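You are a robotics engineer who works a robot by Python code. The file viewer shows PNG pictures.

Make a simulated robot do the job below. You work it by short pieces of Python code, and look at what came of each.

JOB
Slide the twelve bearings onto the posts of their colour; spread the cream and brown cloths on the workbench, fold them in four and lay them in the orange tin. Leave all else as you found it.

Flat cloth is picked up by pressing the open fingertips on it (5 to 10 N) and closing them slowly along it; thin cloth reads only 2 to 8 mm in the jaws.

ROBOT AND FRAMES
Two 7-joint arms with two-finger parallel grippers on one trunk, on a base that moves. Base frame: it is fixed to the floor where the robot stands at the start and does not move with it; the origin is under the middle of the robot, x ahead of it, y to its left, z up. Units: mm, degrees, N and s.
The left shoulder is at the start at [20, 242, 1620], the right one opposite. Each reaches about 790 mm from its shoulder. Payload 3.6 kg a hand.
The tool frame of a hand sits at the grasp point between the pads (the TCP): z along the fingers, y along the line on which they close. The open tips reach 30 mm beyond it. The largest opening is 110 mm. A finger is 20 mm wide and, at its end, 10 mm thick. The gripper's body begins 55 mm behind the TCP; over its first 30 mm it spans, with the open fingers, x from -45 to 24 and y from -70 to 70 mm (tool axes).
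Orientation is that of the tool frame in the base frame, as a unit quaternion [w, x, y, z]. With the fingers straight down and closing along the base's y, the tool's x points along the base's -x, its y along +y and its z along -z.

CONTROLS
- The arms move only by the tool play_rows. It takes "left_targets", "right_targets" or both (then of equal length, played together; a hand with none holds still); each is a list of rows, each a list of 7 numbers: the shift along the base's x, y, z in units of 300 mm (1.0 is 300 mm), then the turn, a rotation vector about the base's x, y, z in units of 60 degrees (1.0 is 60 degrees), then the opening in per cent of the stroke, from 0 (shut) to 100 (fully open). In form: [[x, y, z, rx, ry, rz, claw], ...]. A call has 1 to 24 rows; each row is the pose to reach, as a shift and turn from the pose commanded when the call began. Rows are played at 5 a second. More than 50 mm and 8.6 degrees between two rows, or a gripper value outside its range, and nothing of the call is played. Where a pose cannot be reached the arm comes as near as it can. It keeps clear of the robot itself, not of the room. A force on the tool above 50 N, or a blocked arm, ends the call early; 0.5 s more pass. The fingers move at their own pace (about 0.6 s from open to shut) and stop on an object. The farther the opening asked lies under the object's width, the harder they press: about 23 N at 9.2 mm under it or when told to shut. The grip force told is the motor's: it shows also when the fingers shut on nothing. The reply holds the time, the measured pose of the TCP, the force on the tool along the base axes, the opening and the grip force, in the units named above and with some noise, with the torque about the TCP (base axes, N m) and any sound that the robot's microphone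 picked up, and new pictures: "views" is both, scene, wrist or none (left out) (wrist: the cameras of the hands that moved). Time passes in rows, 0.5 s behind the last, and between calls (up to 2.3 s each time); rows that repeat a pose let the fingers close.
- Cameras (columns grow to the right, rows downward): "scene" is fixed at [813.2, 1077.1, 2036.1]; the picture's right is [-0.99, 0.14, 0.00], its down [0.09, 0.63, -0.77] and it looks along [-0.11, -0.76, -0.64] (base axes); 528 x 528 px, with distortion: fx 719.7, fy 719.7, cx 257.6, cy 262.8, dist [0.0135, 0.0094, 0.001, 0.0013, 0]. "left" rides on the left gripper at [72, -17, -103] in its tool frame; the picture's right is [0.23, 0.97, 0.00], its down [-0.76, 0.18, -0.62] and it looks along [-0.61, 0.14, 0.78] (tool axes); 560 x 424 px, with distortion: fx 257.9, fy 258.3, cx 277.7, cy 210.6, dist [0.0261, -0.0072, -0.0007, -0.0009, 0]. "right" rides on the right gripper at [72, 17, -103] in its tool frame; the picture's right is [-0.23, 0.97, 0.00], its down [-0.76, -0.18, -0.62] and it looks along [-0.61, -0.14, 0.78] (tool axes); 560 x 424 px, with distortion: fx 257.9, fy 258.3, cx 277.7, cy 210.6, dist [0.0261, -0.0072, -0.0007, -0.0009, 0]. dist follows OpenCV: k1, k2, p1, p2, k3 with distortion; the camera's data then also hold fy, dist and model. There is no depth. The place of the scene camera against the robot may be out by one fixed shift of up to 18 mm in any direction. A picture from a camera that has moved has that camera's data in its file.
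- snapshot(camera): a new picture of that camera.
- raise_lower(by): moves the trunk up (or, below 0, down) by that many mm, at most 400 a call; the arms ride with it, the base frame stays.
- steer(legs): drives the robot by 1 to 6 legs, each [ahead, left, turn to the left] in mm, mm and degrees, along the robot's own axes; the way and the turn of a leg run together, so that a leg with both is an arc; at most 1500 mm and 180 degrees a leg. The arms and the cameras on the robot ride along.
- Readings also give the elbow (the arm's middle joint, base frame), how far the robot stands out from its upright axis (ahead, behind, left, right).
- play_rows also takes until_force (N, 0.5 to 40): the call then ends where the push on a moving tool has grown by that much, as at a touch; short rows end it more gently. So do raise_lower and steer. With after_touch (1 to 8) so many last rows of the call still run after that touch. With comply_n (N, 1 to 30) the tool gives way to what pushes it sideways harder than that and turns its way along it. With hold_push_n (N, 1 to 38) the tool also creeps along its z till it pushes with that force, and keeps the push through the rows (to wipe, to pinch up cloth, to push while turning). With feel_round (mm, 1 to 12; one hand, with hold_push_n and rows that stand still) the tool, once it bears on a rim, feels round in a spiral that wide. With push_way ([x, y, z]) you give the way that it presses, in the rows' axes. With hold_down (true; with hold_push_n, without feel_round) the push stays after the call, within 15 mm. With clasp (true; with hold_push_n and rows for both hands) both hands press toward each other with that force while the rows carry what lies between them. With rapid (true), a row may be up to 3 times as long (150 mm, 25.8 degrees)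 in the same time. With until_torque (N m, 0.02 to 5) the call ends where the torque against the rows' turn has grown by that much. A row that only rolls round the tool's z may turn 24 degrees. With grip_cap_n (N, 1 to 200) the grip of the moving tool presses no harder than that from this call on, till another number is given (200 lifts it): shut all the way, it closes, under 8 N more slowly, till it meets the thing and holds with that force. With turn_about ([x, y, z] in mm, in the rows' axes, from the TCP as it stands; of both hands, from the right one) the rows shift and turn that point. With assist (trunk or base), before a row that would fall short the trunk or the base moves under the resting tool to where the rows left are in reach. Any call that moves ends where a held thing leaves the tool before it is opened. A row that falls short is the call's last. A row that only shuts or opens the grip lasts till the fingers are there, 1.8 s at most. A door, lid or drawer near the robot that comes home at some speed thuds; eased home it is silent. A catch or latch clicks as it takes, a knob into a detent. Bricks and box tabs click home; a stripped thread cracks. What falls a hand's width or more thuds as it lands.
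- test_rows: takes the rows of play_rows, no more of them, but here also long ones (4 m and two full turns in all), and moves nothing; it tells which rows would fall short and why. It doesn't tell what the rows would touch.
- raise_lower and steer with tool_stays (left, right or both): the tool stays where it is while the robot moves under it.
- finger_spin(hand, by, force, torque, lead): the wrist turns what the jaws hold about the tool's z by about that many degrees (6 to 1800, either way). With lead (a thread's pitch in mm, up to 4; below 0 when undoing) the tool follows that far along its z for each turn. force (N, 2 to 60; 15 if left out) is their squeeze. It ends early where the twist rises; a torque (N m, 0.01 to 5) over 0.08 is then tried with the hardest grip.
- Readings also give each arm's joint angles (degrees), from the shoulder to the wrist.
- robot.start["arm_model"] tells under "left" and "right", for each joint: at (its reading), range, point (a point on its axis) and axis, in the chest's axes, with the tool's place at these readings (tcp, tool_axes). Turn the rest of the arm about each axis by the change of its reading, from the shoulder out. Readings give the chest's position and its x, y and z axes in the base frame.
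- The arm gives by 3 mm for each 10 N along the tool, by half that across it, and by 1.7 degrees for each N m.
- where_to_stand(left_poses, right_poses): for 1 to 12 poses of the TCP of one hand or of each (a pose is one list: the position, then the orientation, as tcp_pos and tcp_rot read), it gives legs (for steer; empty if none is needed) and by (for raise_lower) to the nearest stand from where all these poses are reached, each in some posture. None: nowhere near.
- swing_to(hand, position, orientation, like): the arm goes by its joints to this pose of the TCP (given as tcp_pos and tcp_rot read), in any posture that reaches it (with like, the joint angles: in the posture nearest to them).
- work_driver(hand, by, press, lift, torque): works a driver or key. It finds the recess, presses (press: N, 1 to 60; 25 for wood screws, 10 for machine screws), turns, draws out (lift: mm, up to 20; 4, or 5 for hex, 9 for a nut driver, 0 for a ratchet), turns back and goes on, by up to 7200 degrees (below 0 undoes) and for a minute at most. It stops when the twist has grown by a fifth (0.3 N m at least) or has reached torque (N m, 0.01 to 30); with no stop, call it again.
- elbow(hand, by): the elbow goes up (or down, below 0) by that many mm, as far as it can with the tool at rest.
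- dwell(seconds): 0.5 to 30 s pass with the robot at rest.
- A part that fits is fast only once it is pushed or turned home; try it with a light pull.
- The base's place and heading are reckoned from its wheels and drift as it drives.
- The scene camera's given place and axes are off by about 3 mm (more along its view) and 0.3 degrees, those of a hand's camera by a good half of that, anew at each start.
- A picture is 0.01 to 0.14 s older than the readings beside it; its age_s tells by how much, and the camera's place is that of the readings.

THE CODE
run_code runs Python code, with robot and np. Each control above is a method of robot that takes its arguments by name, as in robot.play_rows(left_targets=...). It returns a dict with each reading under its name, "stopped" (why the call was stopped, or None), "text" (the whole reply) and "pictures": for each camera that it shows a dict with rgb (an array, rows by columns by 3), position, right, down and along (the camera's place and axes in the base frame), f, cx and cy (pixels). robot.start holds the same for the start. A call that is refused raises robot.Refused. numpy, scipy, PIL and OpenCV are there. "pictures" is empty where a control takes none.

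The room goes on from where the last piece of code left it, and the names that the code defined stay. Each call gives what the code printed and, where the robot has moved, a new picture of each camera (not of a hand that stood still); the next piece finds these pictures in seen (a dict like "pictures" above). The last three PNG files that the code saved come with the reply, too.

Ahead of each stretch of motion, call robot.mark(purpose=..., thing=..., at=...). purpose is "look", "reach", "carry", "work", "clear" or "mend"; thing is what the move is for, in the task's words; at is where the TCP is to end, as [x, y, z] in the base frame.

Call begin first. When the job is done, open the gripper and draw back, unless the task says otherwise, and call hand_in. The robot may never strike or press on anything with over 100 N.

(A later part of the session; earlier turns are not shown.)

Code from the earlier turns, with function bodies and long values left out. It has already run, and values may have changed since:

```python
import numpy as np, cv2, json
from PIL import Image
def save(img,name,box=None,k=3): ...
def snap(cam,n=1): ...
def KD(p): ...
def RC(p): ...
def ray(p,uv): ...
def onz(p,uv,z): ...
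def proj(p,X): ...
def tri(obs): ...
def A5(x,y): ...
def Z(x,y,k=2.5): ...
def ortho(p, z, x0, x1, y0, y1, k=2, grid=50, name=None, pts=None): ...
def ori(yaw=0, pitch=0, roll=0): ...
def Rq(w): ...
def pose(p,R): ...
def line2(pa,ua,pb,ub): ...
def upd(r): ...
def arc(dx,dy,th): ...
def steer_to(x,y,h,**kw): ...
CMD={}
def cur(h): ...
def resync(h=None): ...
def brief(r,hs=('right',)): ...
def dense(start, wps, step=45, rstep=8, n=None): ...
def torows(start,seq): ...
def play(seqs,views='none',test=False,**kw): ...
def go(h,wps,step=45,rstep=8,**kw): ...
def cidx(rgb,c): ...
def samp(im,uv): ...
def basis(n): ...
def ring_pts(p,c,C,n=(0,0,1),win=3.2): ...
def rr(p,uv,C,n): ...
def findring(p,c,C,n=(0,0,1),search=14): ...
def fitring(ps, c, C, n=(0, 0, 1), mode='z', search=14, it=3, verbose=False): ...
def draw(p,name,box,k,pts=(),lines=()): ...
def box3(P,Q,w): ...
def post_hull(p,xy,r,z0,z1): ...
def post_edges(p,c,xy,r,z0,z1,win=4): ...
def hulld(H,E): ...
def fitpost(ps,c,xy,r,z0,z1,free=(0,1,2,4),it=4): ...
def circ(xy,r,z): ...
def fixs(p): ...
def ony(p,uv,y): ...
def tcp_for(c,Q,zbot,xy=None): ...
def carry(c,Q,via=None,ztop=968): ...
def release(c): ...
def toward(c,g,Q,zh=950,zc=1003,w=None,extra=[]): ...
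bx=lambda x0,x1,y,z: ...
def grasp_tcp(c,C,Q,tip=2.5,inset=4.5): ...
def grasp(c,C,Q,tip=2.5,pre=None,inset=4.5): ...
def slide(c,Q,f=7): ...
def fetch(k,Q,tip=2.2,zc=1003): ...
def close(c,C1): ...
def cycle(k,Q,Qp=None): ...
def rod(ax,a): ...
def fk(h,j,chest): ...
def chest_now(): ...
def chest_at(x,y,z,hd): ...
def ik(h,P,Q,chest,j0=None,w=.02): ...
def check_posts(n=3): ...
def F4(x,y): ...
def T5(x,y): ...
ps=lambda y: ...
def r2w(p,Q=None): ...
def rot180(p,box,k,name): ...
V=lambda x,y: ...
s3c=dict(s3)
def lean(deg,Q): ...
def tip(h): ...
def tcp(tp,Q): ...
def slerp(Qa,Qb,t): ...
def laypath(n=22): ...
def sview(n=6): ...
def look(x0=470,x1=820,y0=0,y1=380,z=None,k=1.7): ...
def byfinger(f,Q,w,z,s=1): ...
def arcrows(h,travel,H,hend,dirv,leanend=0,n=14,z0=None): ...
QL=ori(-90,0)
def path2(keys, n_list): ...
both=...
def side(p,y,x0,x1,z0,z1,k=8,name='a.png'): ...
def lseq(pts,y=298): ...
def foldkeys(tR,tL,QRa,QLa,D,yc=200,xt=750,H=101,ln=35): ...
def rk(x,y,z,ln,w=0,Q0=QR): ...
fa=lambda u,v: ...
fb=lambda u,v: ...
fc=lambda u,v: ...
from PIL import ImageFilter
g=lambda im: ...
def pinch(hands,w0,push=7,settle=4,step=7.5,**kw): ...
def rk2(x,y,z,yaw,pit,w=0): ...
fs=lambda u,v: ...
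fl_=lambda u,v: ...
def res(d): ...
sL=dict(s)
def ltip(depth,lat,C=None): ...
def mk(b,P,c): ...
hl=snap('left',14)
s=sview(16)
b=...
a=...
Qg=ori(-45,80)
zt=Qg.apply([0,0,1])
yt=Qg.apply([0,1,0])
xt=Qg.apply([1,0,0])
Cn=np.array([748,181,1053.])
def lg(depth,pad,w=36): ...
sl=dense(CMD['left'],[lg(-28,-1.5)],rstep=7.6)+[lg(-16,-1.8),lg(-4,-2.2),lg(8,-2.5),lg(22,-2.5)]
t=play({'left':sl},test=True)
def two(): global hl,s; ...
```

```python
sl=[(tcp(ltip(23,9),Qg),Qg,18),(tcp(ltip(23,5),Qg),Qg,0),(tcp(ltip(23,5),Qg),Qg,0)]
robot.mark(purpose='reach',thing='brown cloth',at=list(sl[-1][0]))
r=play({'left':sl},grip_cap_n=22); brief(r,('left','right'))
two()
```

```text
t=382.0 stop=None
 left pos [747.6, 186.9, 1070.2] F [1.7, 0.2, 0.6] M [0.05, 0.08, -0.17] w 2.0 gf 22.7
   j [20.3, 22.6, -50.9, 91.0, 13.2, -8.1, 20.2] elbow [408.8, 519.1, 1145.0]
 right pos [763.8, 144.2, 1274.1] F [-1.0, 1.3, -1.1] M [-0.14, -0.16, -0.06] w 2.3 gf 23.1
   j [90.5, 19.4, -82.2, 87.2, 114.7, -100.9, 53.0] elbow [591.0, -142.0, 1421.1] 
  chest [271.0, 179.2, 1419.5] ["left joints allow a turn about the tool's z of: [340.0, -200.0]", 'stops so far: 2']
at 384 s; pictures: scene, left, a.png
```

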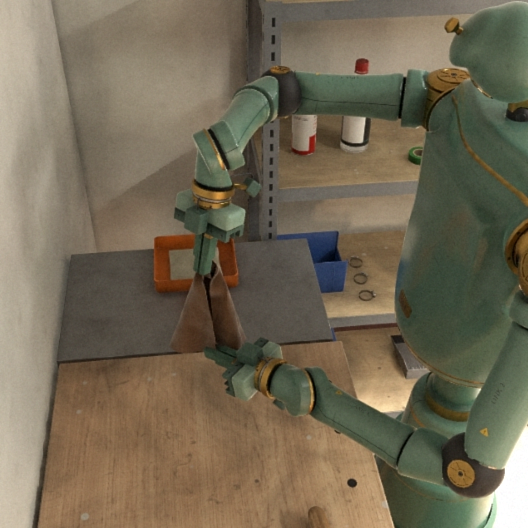

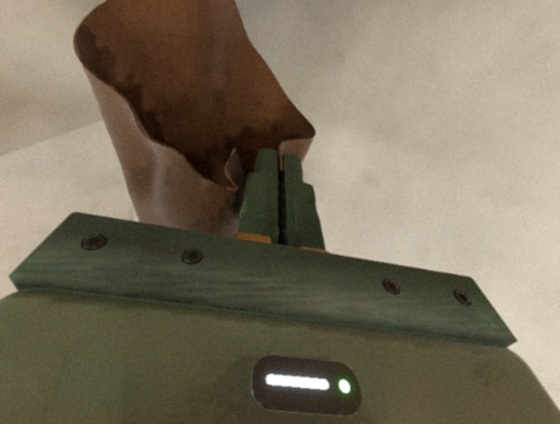

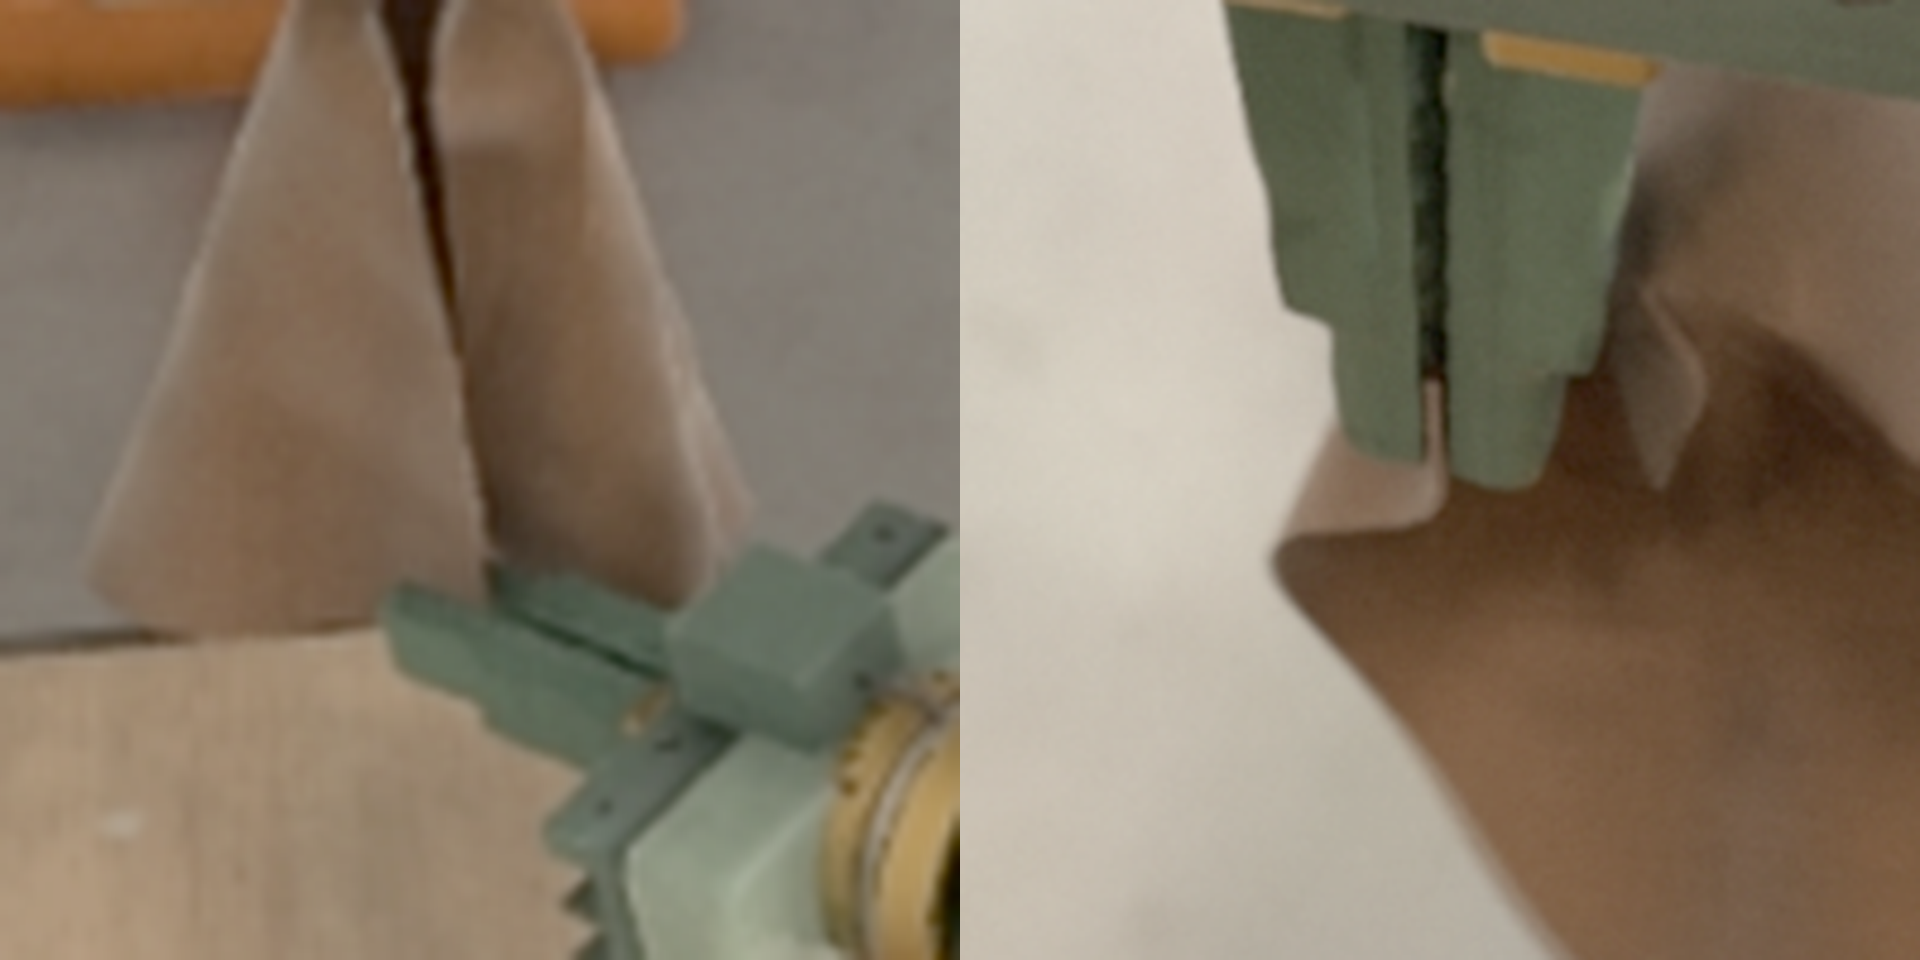

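```python
tL0=tip('left'); tR0=tip('right'); QL_0=CMD['left'][1]; QR_0=CMD['right'][1]
off0=QL_0.inv().apply(tR0-tL0); print(off0,np.linalg.norm(off0))
QL_1=lean(15,QL); QR_1=lean(8,ori(178)); off1=np.array([-177,0,-4.])
m0=(tL0+tR0)/2; m1=np.array([805,200,1150.])
n=18; sr=[]; sl=[]
for i in range(1,n+1):
    t=i/n; u=t*t*(3-2*t)*.5+t*.5
    Ql=slerp(QL_0,QL_1,u); Qr=slerp(QR_0,QR_1,t)
    d=Ql.apply(off0*(1-u)+off1*u)*(1-.03*np.sin(np.pi*t)); m=m0*(1-u)+m1*u+[-15*np.sin(np.pi*t),0,15*np.sin(np.pi*t)]
    sl.append((tcp(m-d/2,Ql),Ql,0)); sr.append((tcp(m+d/2,Qr),Qr,0))
print(np.degrees((QL_1*QL_0.inv()).magnitude()),np.degrees((QR_1*QR_0.inv()).magnitude()),sr[-1][0],sl[-1][0])
np.set_printoptions(precision=0); j0=None; el=[]
for p,q,w in sr: j0,e,pts=ik('right',p,q,chest_now(),j0); el.append(pts[3])
print(np.array(el)[::3]); np.set_printoptions(precision=2)
t=play({'right':sr,'left':sl},test=True)
if 'every row' in t['text']:
    robot.mark(purpose='work',thing='brown cloth',at=list(sr[-1][0]))
    r=play({'right':sr,'left':sl}); brief(r,('right','left'))
    s=sview(8); s['position']=sL['position']; hl=snap('left',4); gr=snap('right',4)
    Image.fromarray(g(s['rgb'])).crop((110,220,290,460)).resize((810,1080),Image.LANCZOS).save('a.png')
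```

```text
[-180.59  -11.36  -19.43] 181.98856840994134
85.5906320644937 133.961835188456 [ 800.31  111.5  1181.64] [ 797.75  288.5  1177.05]
[[ 591. -142. 1418.]
 [ 591. -141. 1411.]
 [ 591. -139. 1399.]
 [ 591. -134. 1381.]
 [ 589. -125. 1361.]
 [ 587. -113. 1342.]]
TEST 18 every row is in reach
t=388.6 stop=None
 right pos [799.7, 111.8, 1181.6] F [-1.4, 2.2, -1.1] M [-0.26, -0.22, -0.12] w 2.3 gf 23.6
   j [73.0, 12.3, -69.6, 72.6, 100.7, -116.8, -85.2] elbow [586.0, -105.0, 1333.0]
 left pos [797.4, 288.8, 1178.0] F [-0.6, -0.2, 0.5] M [0.0, -0.07, 0.05] w 2.0 gf 22.7
   j [84.9, 26.0, -91.5, 86.8, 99.1, -93.6, 1.9] elbow [585.9, 527.9, 1386.9] 
  chest [271.1, 179.6, 1419.5] ["left joints allow a turn about the tool's z of: [170.0, -170.0]", "right joints allow a turn about the tool's z of: [260.0, -80.0]", 'stops so far: 2']
at 391 s; pictures: scene, right, left, a.png
```

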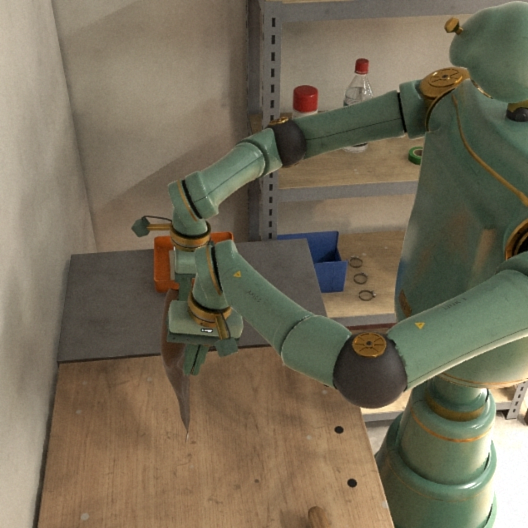

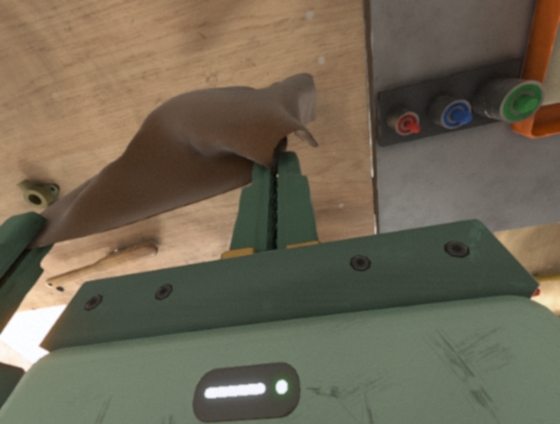

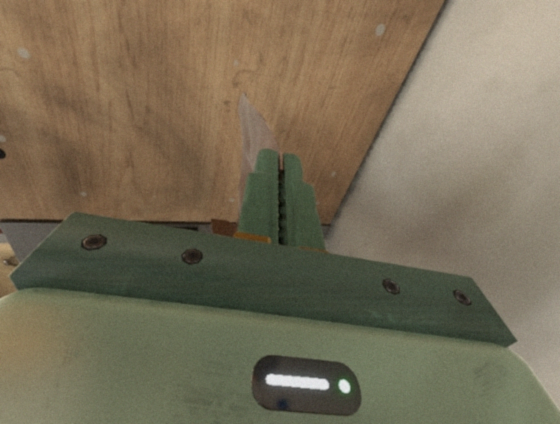

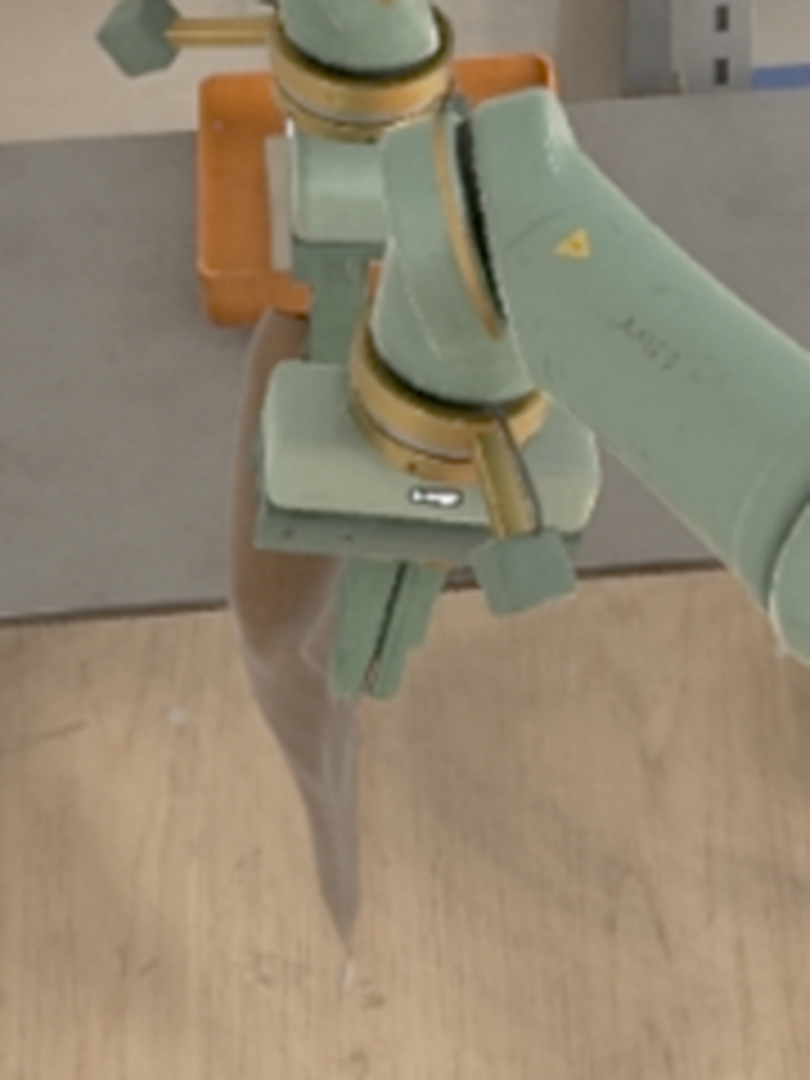

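```python
hl=snap('left',8); gr=snap('right',8)
a=Image.fromarray(g(gr['rgb'])).crop((220,50,360,190)).resize((980,980),Image.LANCZOS)
b=Image.fromarray(g(hl['rgb'])).crop((180,80,340,240)).resize((980,980),Image.LANCZOS)
Image.fromarray(np.hstack([np.array(a),np.array(b)])).save('a.png')
print(hl['position'],gr['position'])
print(tri([(hl,np.array([242.,94])),(s,np.array([187.2,440]))]))
for z in (890,910,930,950):
    print(z,'left cam',onz(hl,np.array([212.,221]),z).round(0),onz(hl,np.array([212.,233]),z).round(0),'right cam',onz(gr,np.array([315.,120]),z).round(0),onz(gr,np.array([312.,75]),z).round(0))
```

```text
[ 754.2  361.4 1272.7] [ 857.2   92.2 1293.6]
(array([820.77, 263.79, 930.28]), [array([-1.7, -1.2]), array([-1.2, -0.5])])
890 left cam [807.   7. 890.] [810. -27. 890.] right cam [766.  74. 890.] [825.  67. 890.]
910 left cam [805.  25. 910.] [807.  -6. 910.] right cam [770.  74. 910.] [827.  68. 910.]
930 left cam [802.  44. 930.] [804.  14. 930.] right cam [775.  75. 930.] [828.  69. 930.]
950 left cam [799.  62. 950.] [801.  34. 950.] right cam [779.  76. 950.] [830.  70. 950.]
at 391 s; pictures: a.png
```

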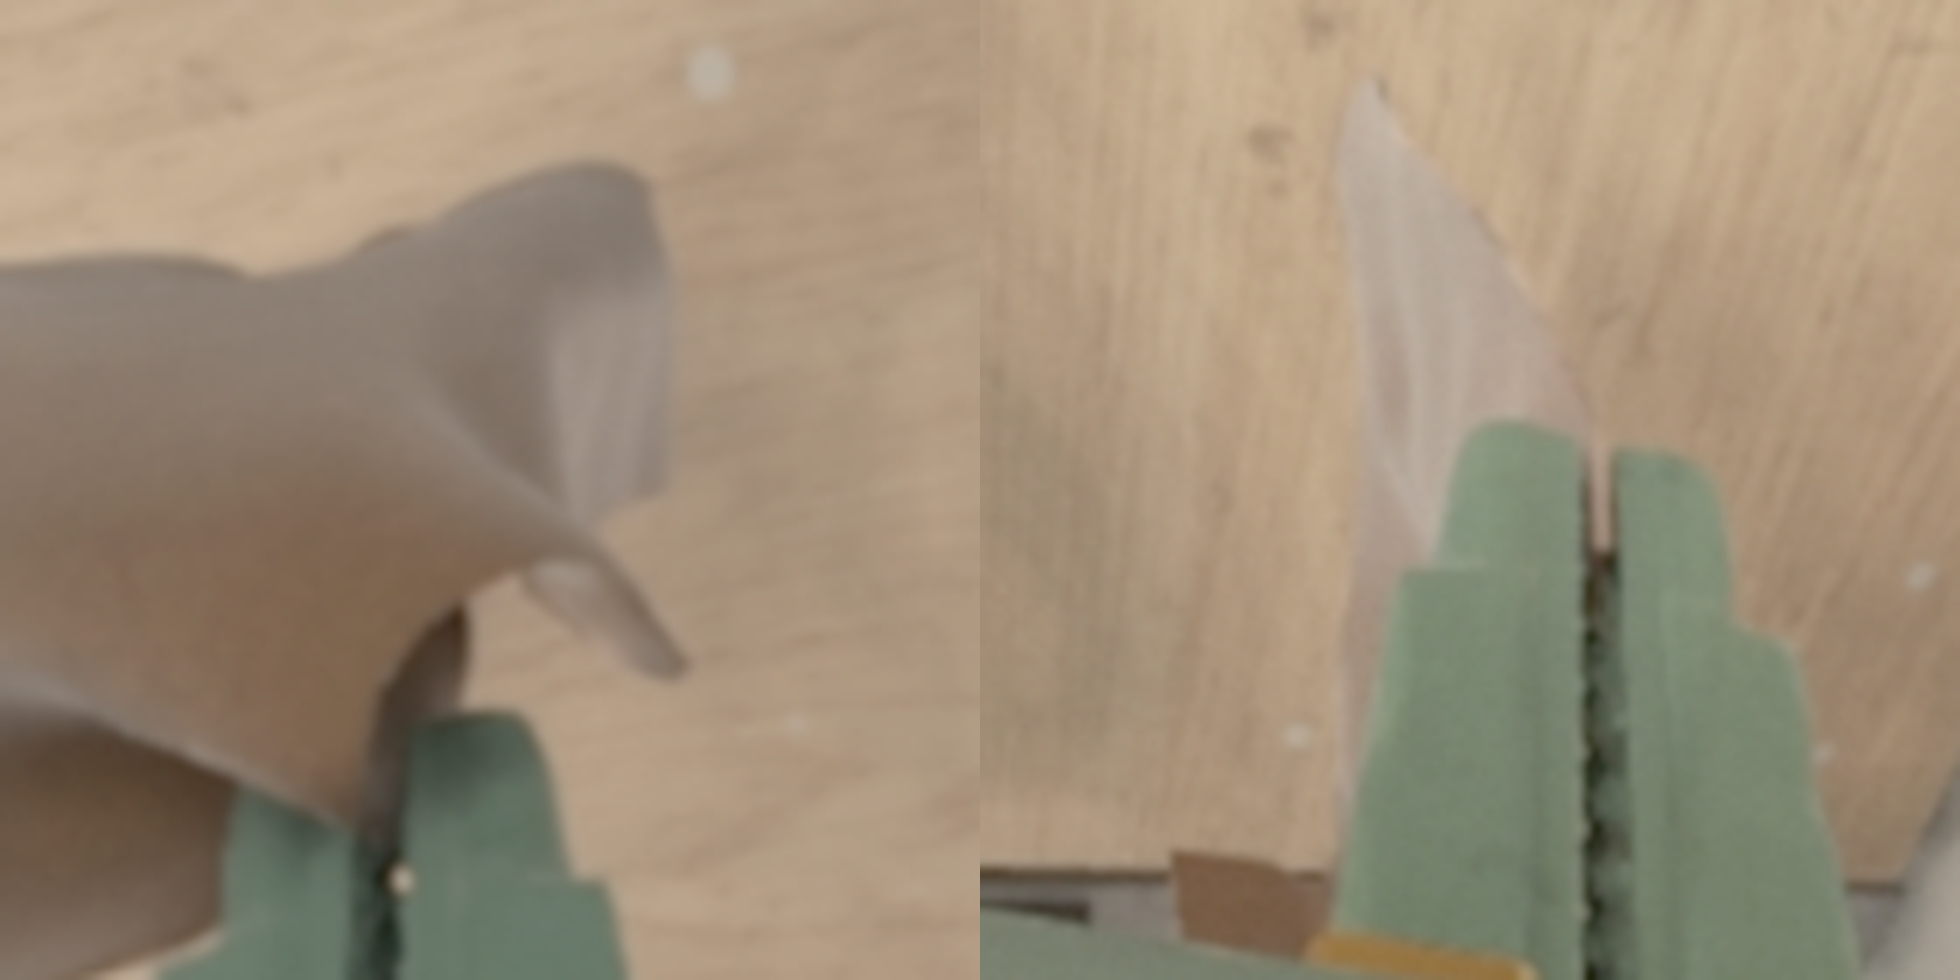

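```python
Q180=ori(178)
def kk(x,y,z,lr,ll,dx=0,dz=0,D=177): return ((x+dx,y-D/2,z+dz),lean(lr,Q180),(x,y+D/2,z),lean(ll,QL))
keys=[(tip('right'),CMD['right'][1],tip('left'),CMD['left'][1]),kk(808,185,1112,5,16,-3,-8),kk(795,212,1082,2,18,-5,-10),kk(772,243,1052,-2,21,-7,-10),kk(736,250,1015,-7,25,-9,-8),kk(660,234,940,-16,31,-12,-5),kk(615,224,902,-20,34,-14,-3),kk(582,220,892,-20,35,-14,-1)]
sr,sl=path2(keys,[2,2,2,2,4,3,2])
np.set_printoptions(precision=0); j0=None; el=[]
for p,q,w in sr: j0,e,pts=ik('right',p,q,chest_now(),j0); el.append(pts[3])
print(np.array(el)[::4]); np.set_printoptions(precision=2)
t=play({'right':sr,'left':sl},test=True)
if 'every row' in t['text']:
    robot.mark(purpose='work',thing='brown cloth',at=list(sr[-1][0]))
    r=play({'right':sr,'left':sl}); brief(r,('right','left'))
    s3c=dict(s3c); s3c['position']=sL['position']
    s,hl,gr=look(520,880,40,380,884,1.7); both(hl,gr)
```

```text
[[ 582. -106. 1321.]
 [ 574.  -66. 1291.]
 [ 553.  -57. 1253.]
 [ 524.  -75. 1213.]
 [ 496. -101. 1188.]]
TEST 17 every row is in reach
t=394.7 stop=None
 right pos [577.2, 130.9, 919.3] F [-1.4, 2.1, -1.5] M [-0.22, -0.09, -0.01] w 2.3 gf 22.5
   j [41.6, 11.9, -78.5, 73.4, 94.1, -104.6, -86.3] elbow [494.0, -101.1, 1186.0]
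 left pos [564.0, 307.8, 916.8] F [0.0, 0.0, 0.7] M [-0.03, 0.08, 0.01] w 2.0 gf 23.2
   j [41.0, 33.3, -108.2, 108.5, 21.4, -90.0, 43.7] elbow [464.9, 567.1, 1201.9] 
  chest [271.3, 179.3, 1419.0] ["left joints allow a turn about the tool's z of: [250.0, -220.0]", "right joints allow a turn about the tool's z of: [260.0, -80.0]", 'stops so far: 2']
at 395 s; pictures: scene, right, left, a.png, b.png
```

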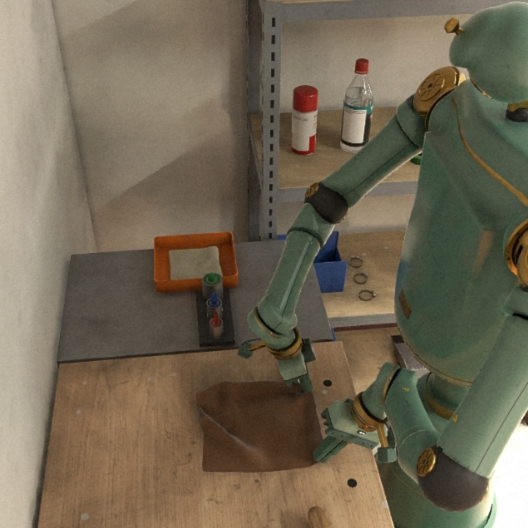

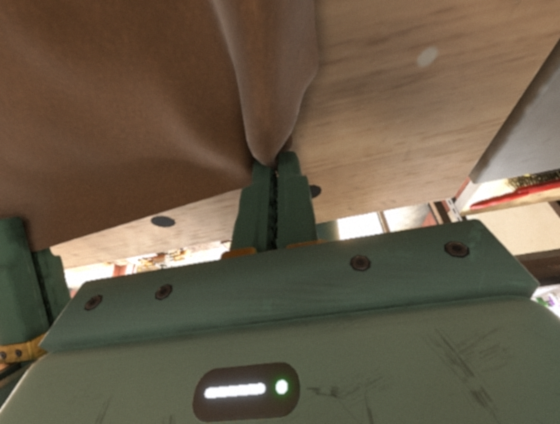

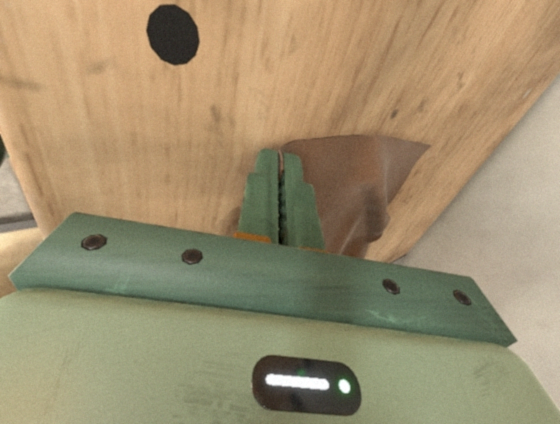

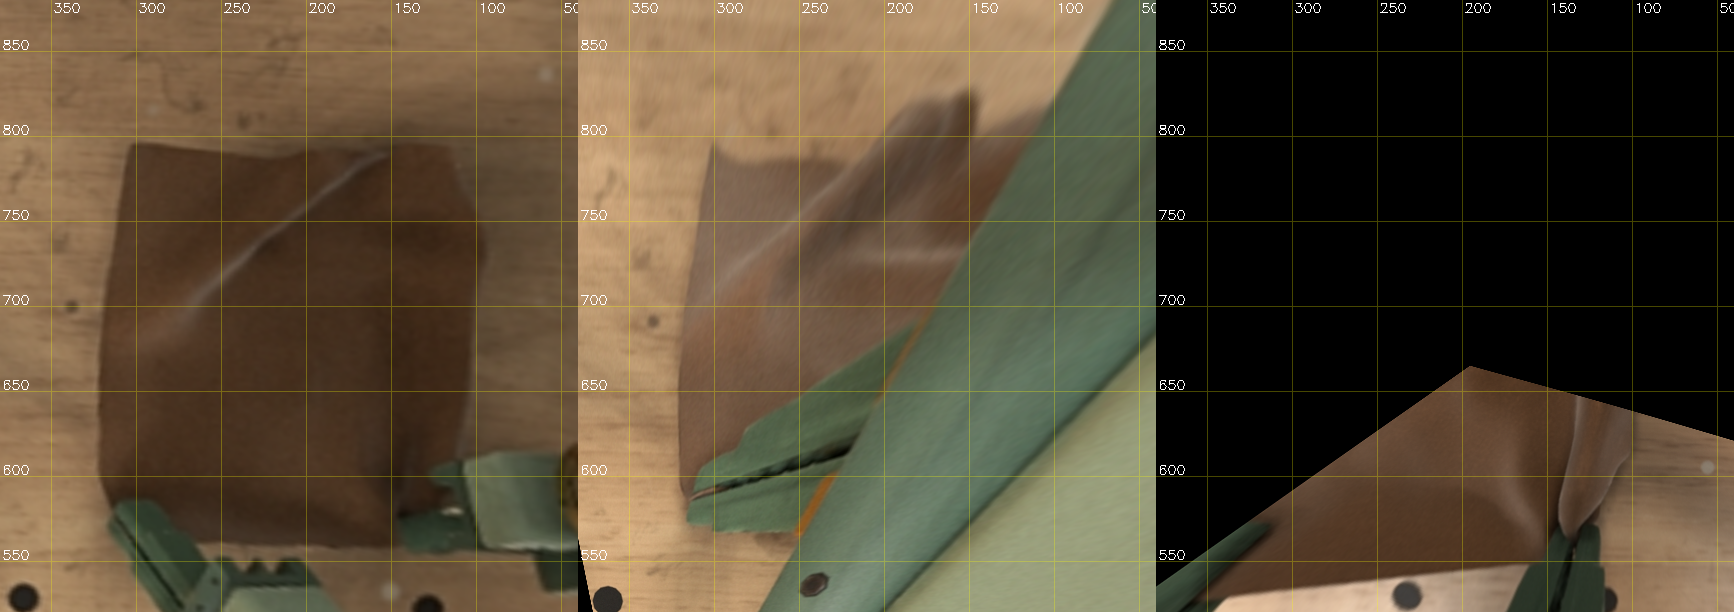

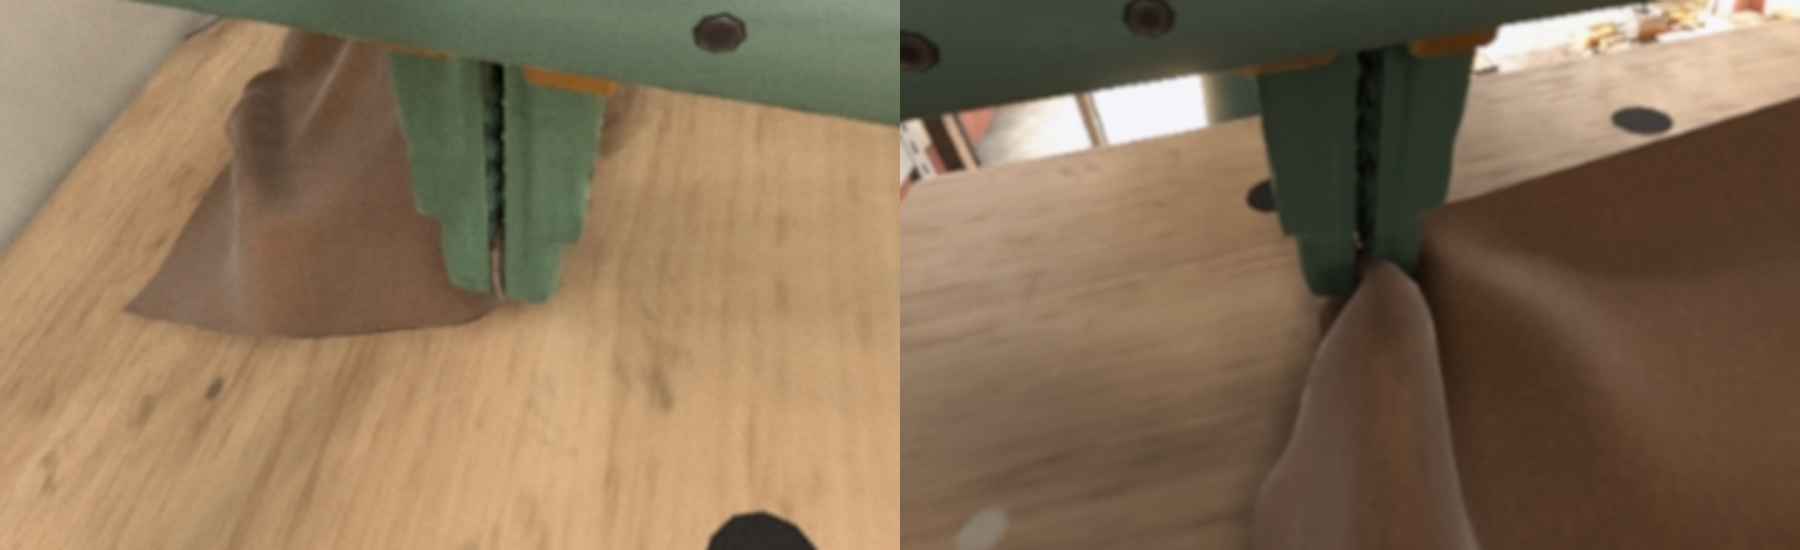

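```python
s=sview(20); hl=snap('left',10)
g2=lambda im:(255*np.clip(im/255.*1.5,0,1)**.7).astype(np.uint8)
a=Image.fromarray(g2(s['rgb'])).crop((185,365,325,485)).resize((1120,960),Image.LANCZOS).filter(ImageFilter.UnsharpMask(10,100,0))
b=Image.fromarray(g(hl['rgb'])).crop((310,120,440,276)).resize((800,960),Image.LANCZOS).rotate(180).filter(ImageFilter.UnsharpMask(8,100,0))
Image.fromarray(np.hstack([np.array(a),np.array(b)])).save('a.png'); print(hl['position'])
```

```text
[491.5 380.3 991.8]
at 395 s; pictures: a.png
```

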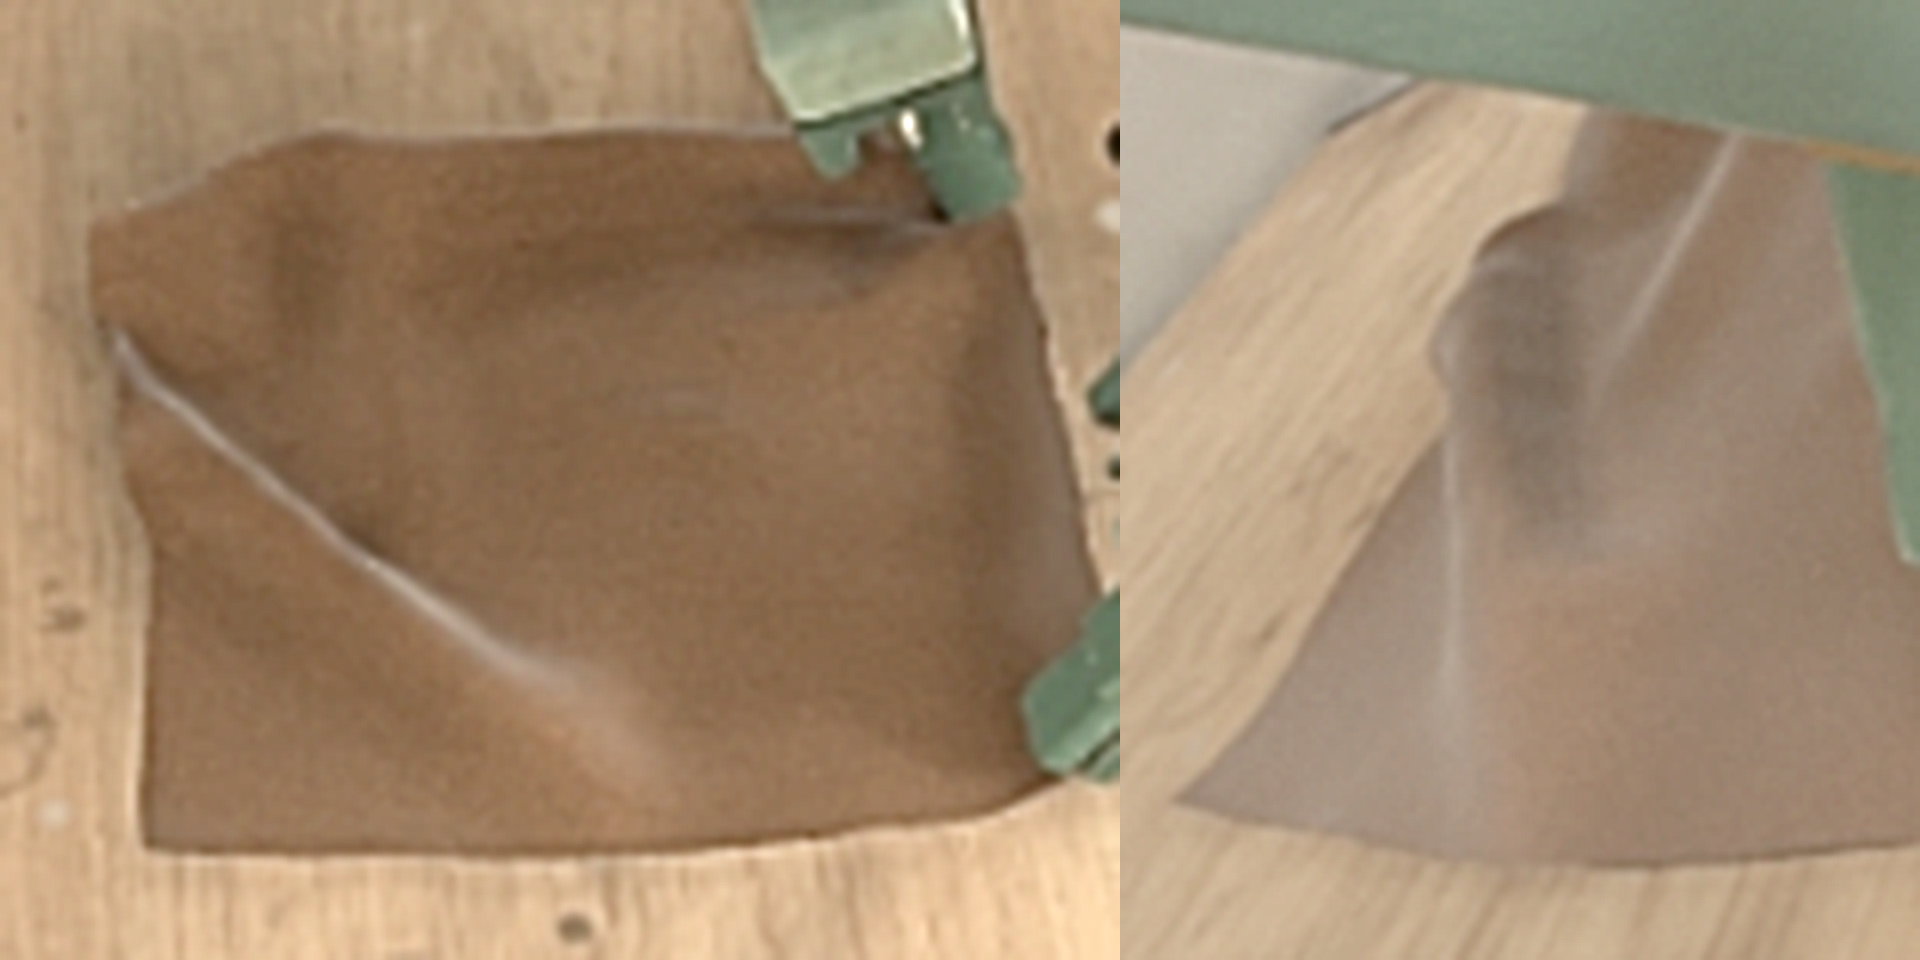

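```python
P,Q,_=CMD['right']; P=P.copy(); n=4
seq=[(P+[0,0,-3],Q,0)]*3+[(P+np.array([0,-21*w/44,-3]),Q,w) for w in (15,25,35,44)]
robot.mark(purpose='work',thing='brown cloth',at=list(seq[-1][0]))
r=play({'right':seq},hold_push_n=5.5,push_way=[0,0,-1]); brief(r,('right','left')); CMD['right'][2]=44
s,hl,gr=look(520,880,40,380,884,1.7); both(hl,gr)
```

```text
t=396.6 stop=None
 right pos [577.9, 111.5, 913.6] F [-1.6, 3.1, 2.7] M [-0.09, -0.11, 0.04] w 44.5 gf 1.1
   j [40.9, 14.8, -78.0, 74.8, 93.5, -103.5, -88.4] elbow [490.0, -117.1, 1185.8]
 left pos [563.9, 307.9, 917.0] F [-0.1, -0.2, 0.8] M [0.0, 0.08, 0.04] w 2.0 gf 23.3
   j [41.0, 33.3, -108.1, 108.5, 21.5, -89.9, 43.7] elbow [464.9, 567.1, 1201.9] 
  chest [270.8, 179.4, 1419.0] ["right joints allow a turn about the tool's z of: [260.0, -80.0]", 'stops so far: 2']
at 397 s; pictures: scene, right, a.png, b.png
```

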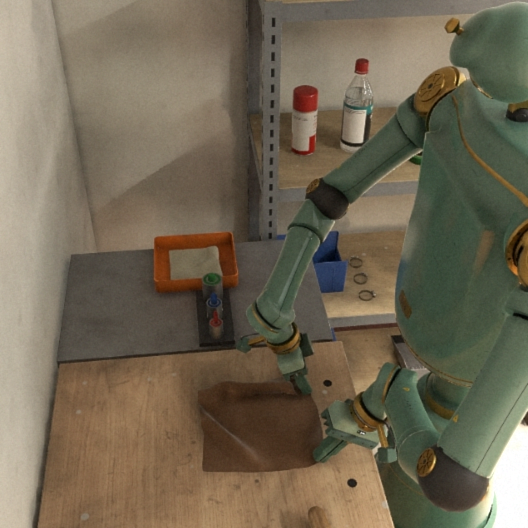

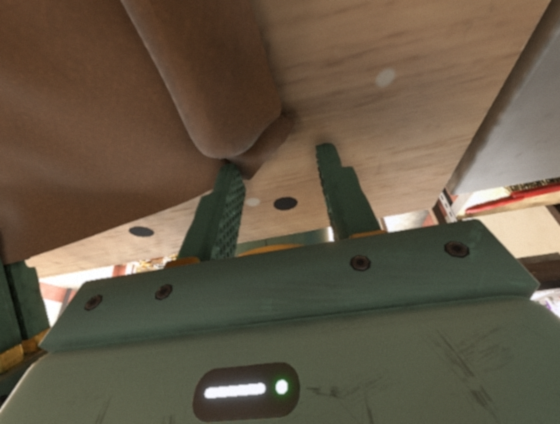

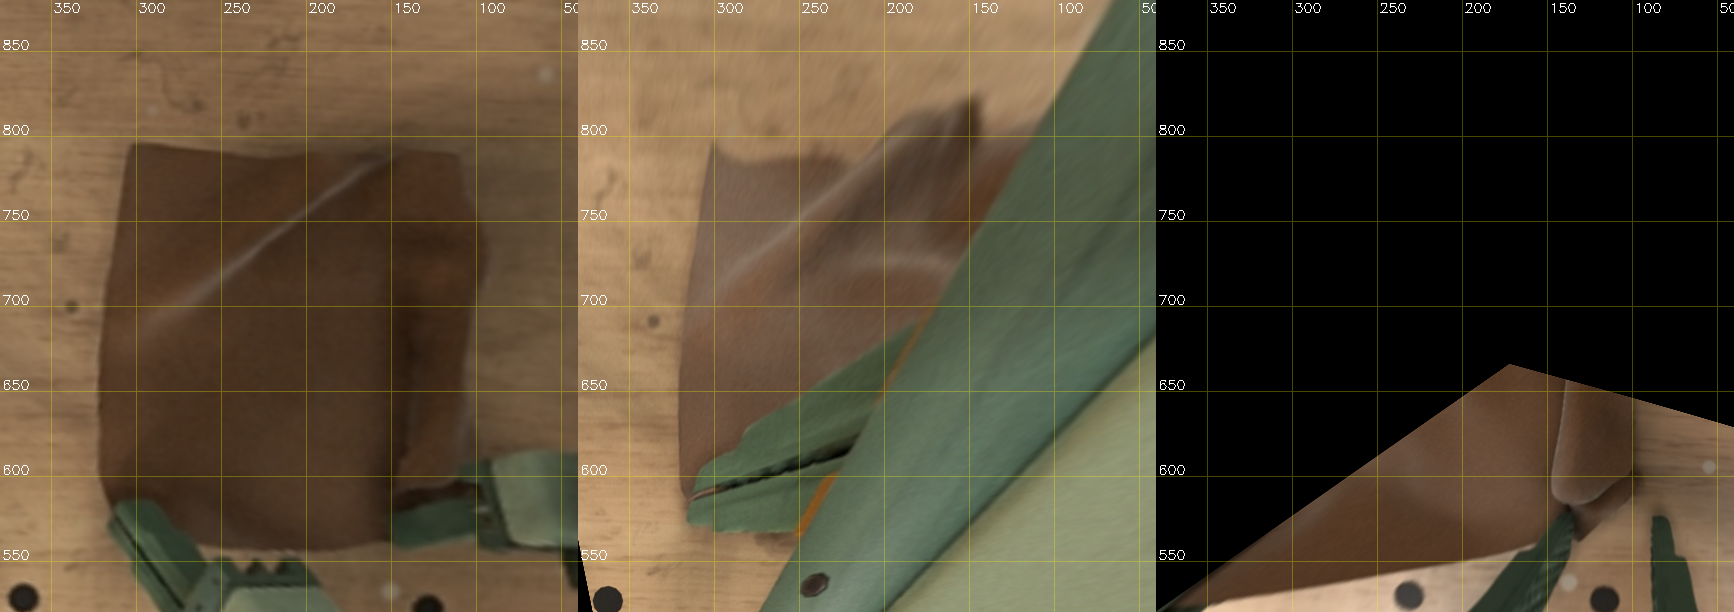

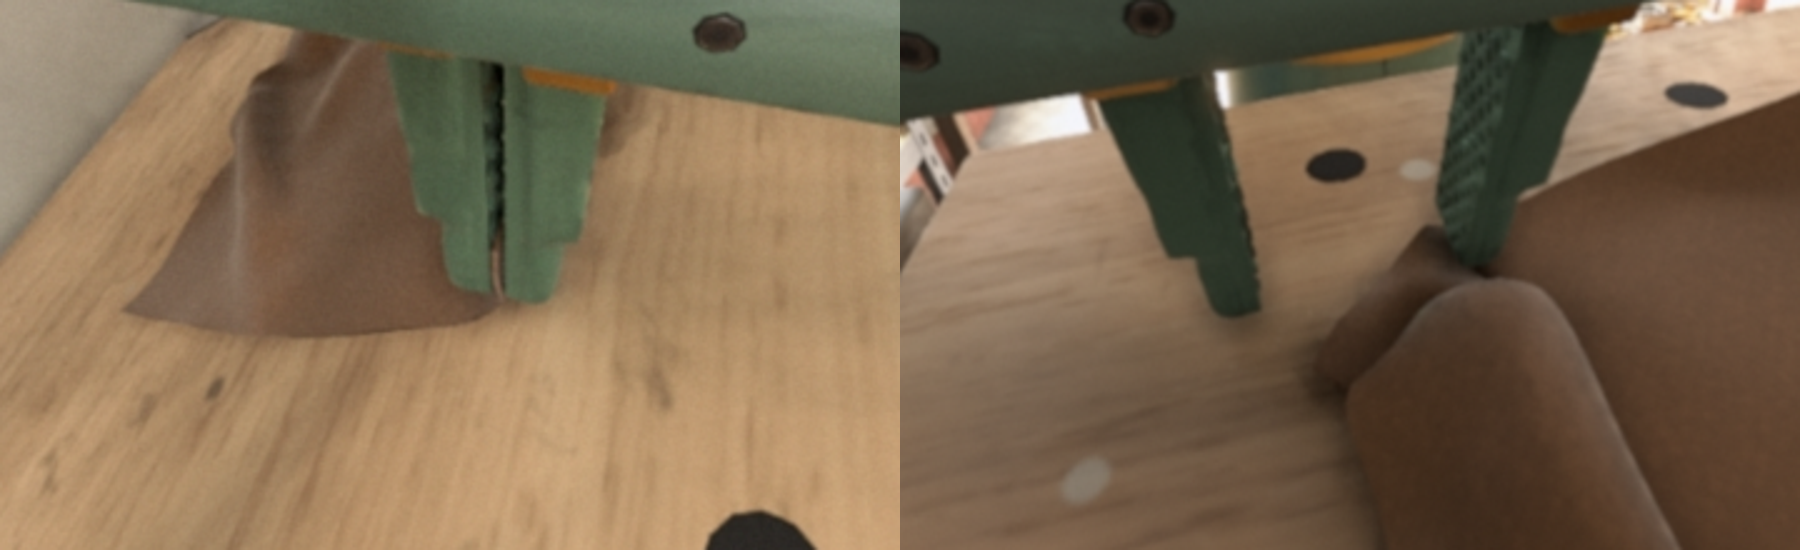

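```python
P,Q,_=CMD['right']; P=P.copy()
seq=dense(CMD['right'],[(P+[0,0,18],None,44),(P+[12,-8,50],lean(-12,ori(160)),44),((655,85,1010),ori(100,12),44)],rstep=8.4)
robot.mark(purpose='clear',thing='brown cloth',at=list(seq[-1][0]))
r=play({'right':seq}); brief(r,('right',))
gr=snap('right',8); s=sview(12)
Image.fromarray(np.hstack([g2(ortho(q_,886,520,840,40,250,3.2,20)) for q_ in(s,gr)])).save('a.png')
Image.fromarray(g2(gr['rgb'])).crop((110,40,450,220)).resize((1700,900),Image.LANCZOS).rotate(180).save('b.png'); print(gr['position'])
```

```text
t=399.4 stop=None
 right pos [654.6, 83.4, 1009.0] F [-1.4, 1.9, -1.1] M [-0.21, -0.2, -0.09] w 44.1 gf 0.1
   j [46.0, 28.8, -70.5, 95.1, 87.9, -94.8, -12.9] elbow [496.1, -191.0, 1222.9] 
  chest [271.3, 179.3, 1419.0] ["right joints allow a turn about the tool's z of: [180.0, -160.0]", 'stops so far: 2']
[ 654.3  -10.6 1094.7]
at 399 s; pictures: scene, right, a.png, b.png
```

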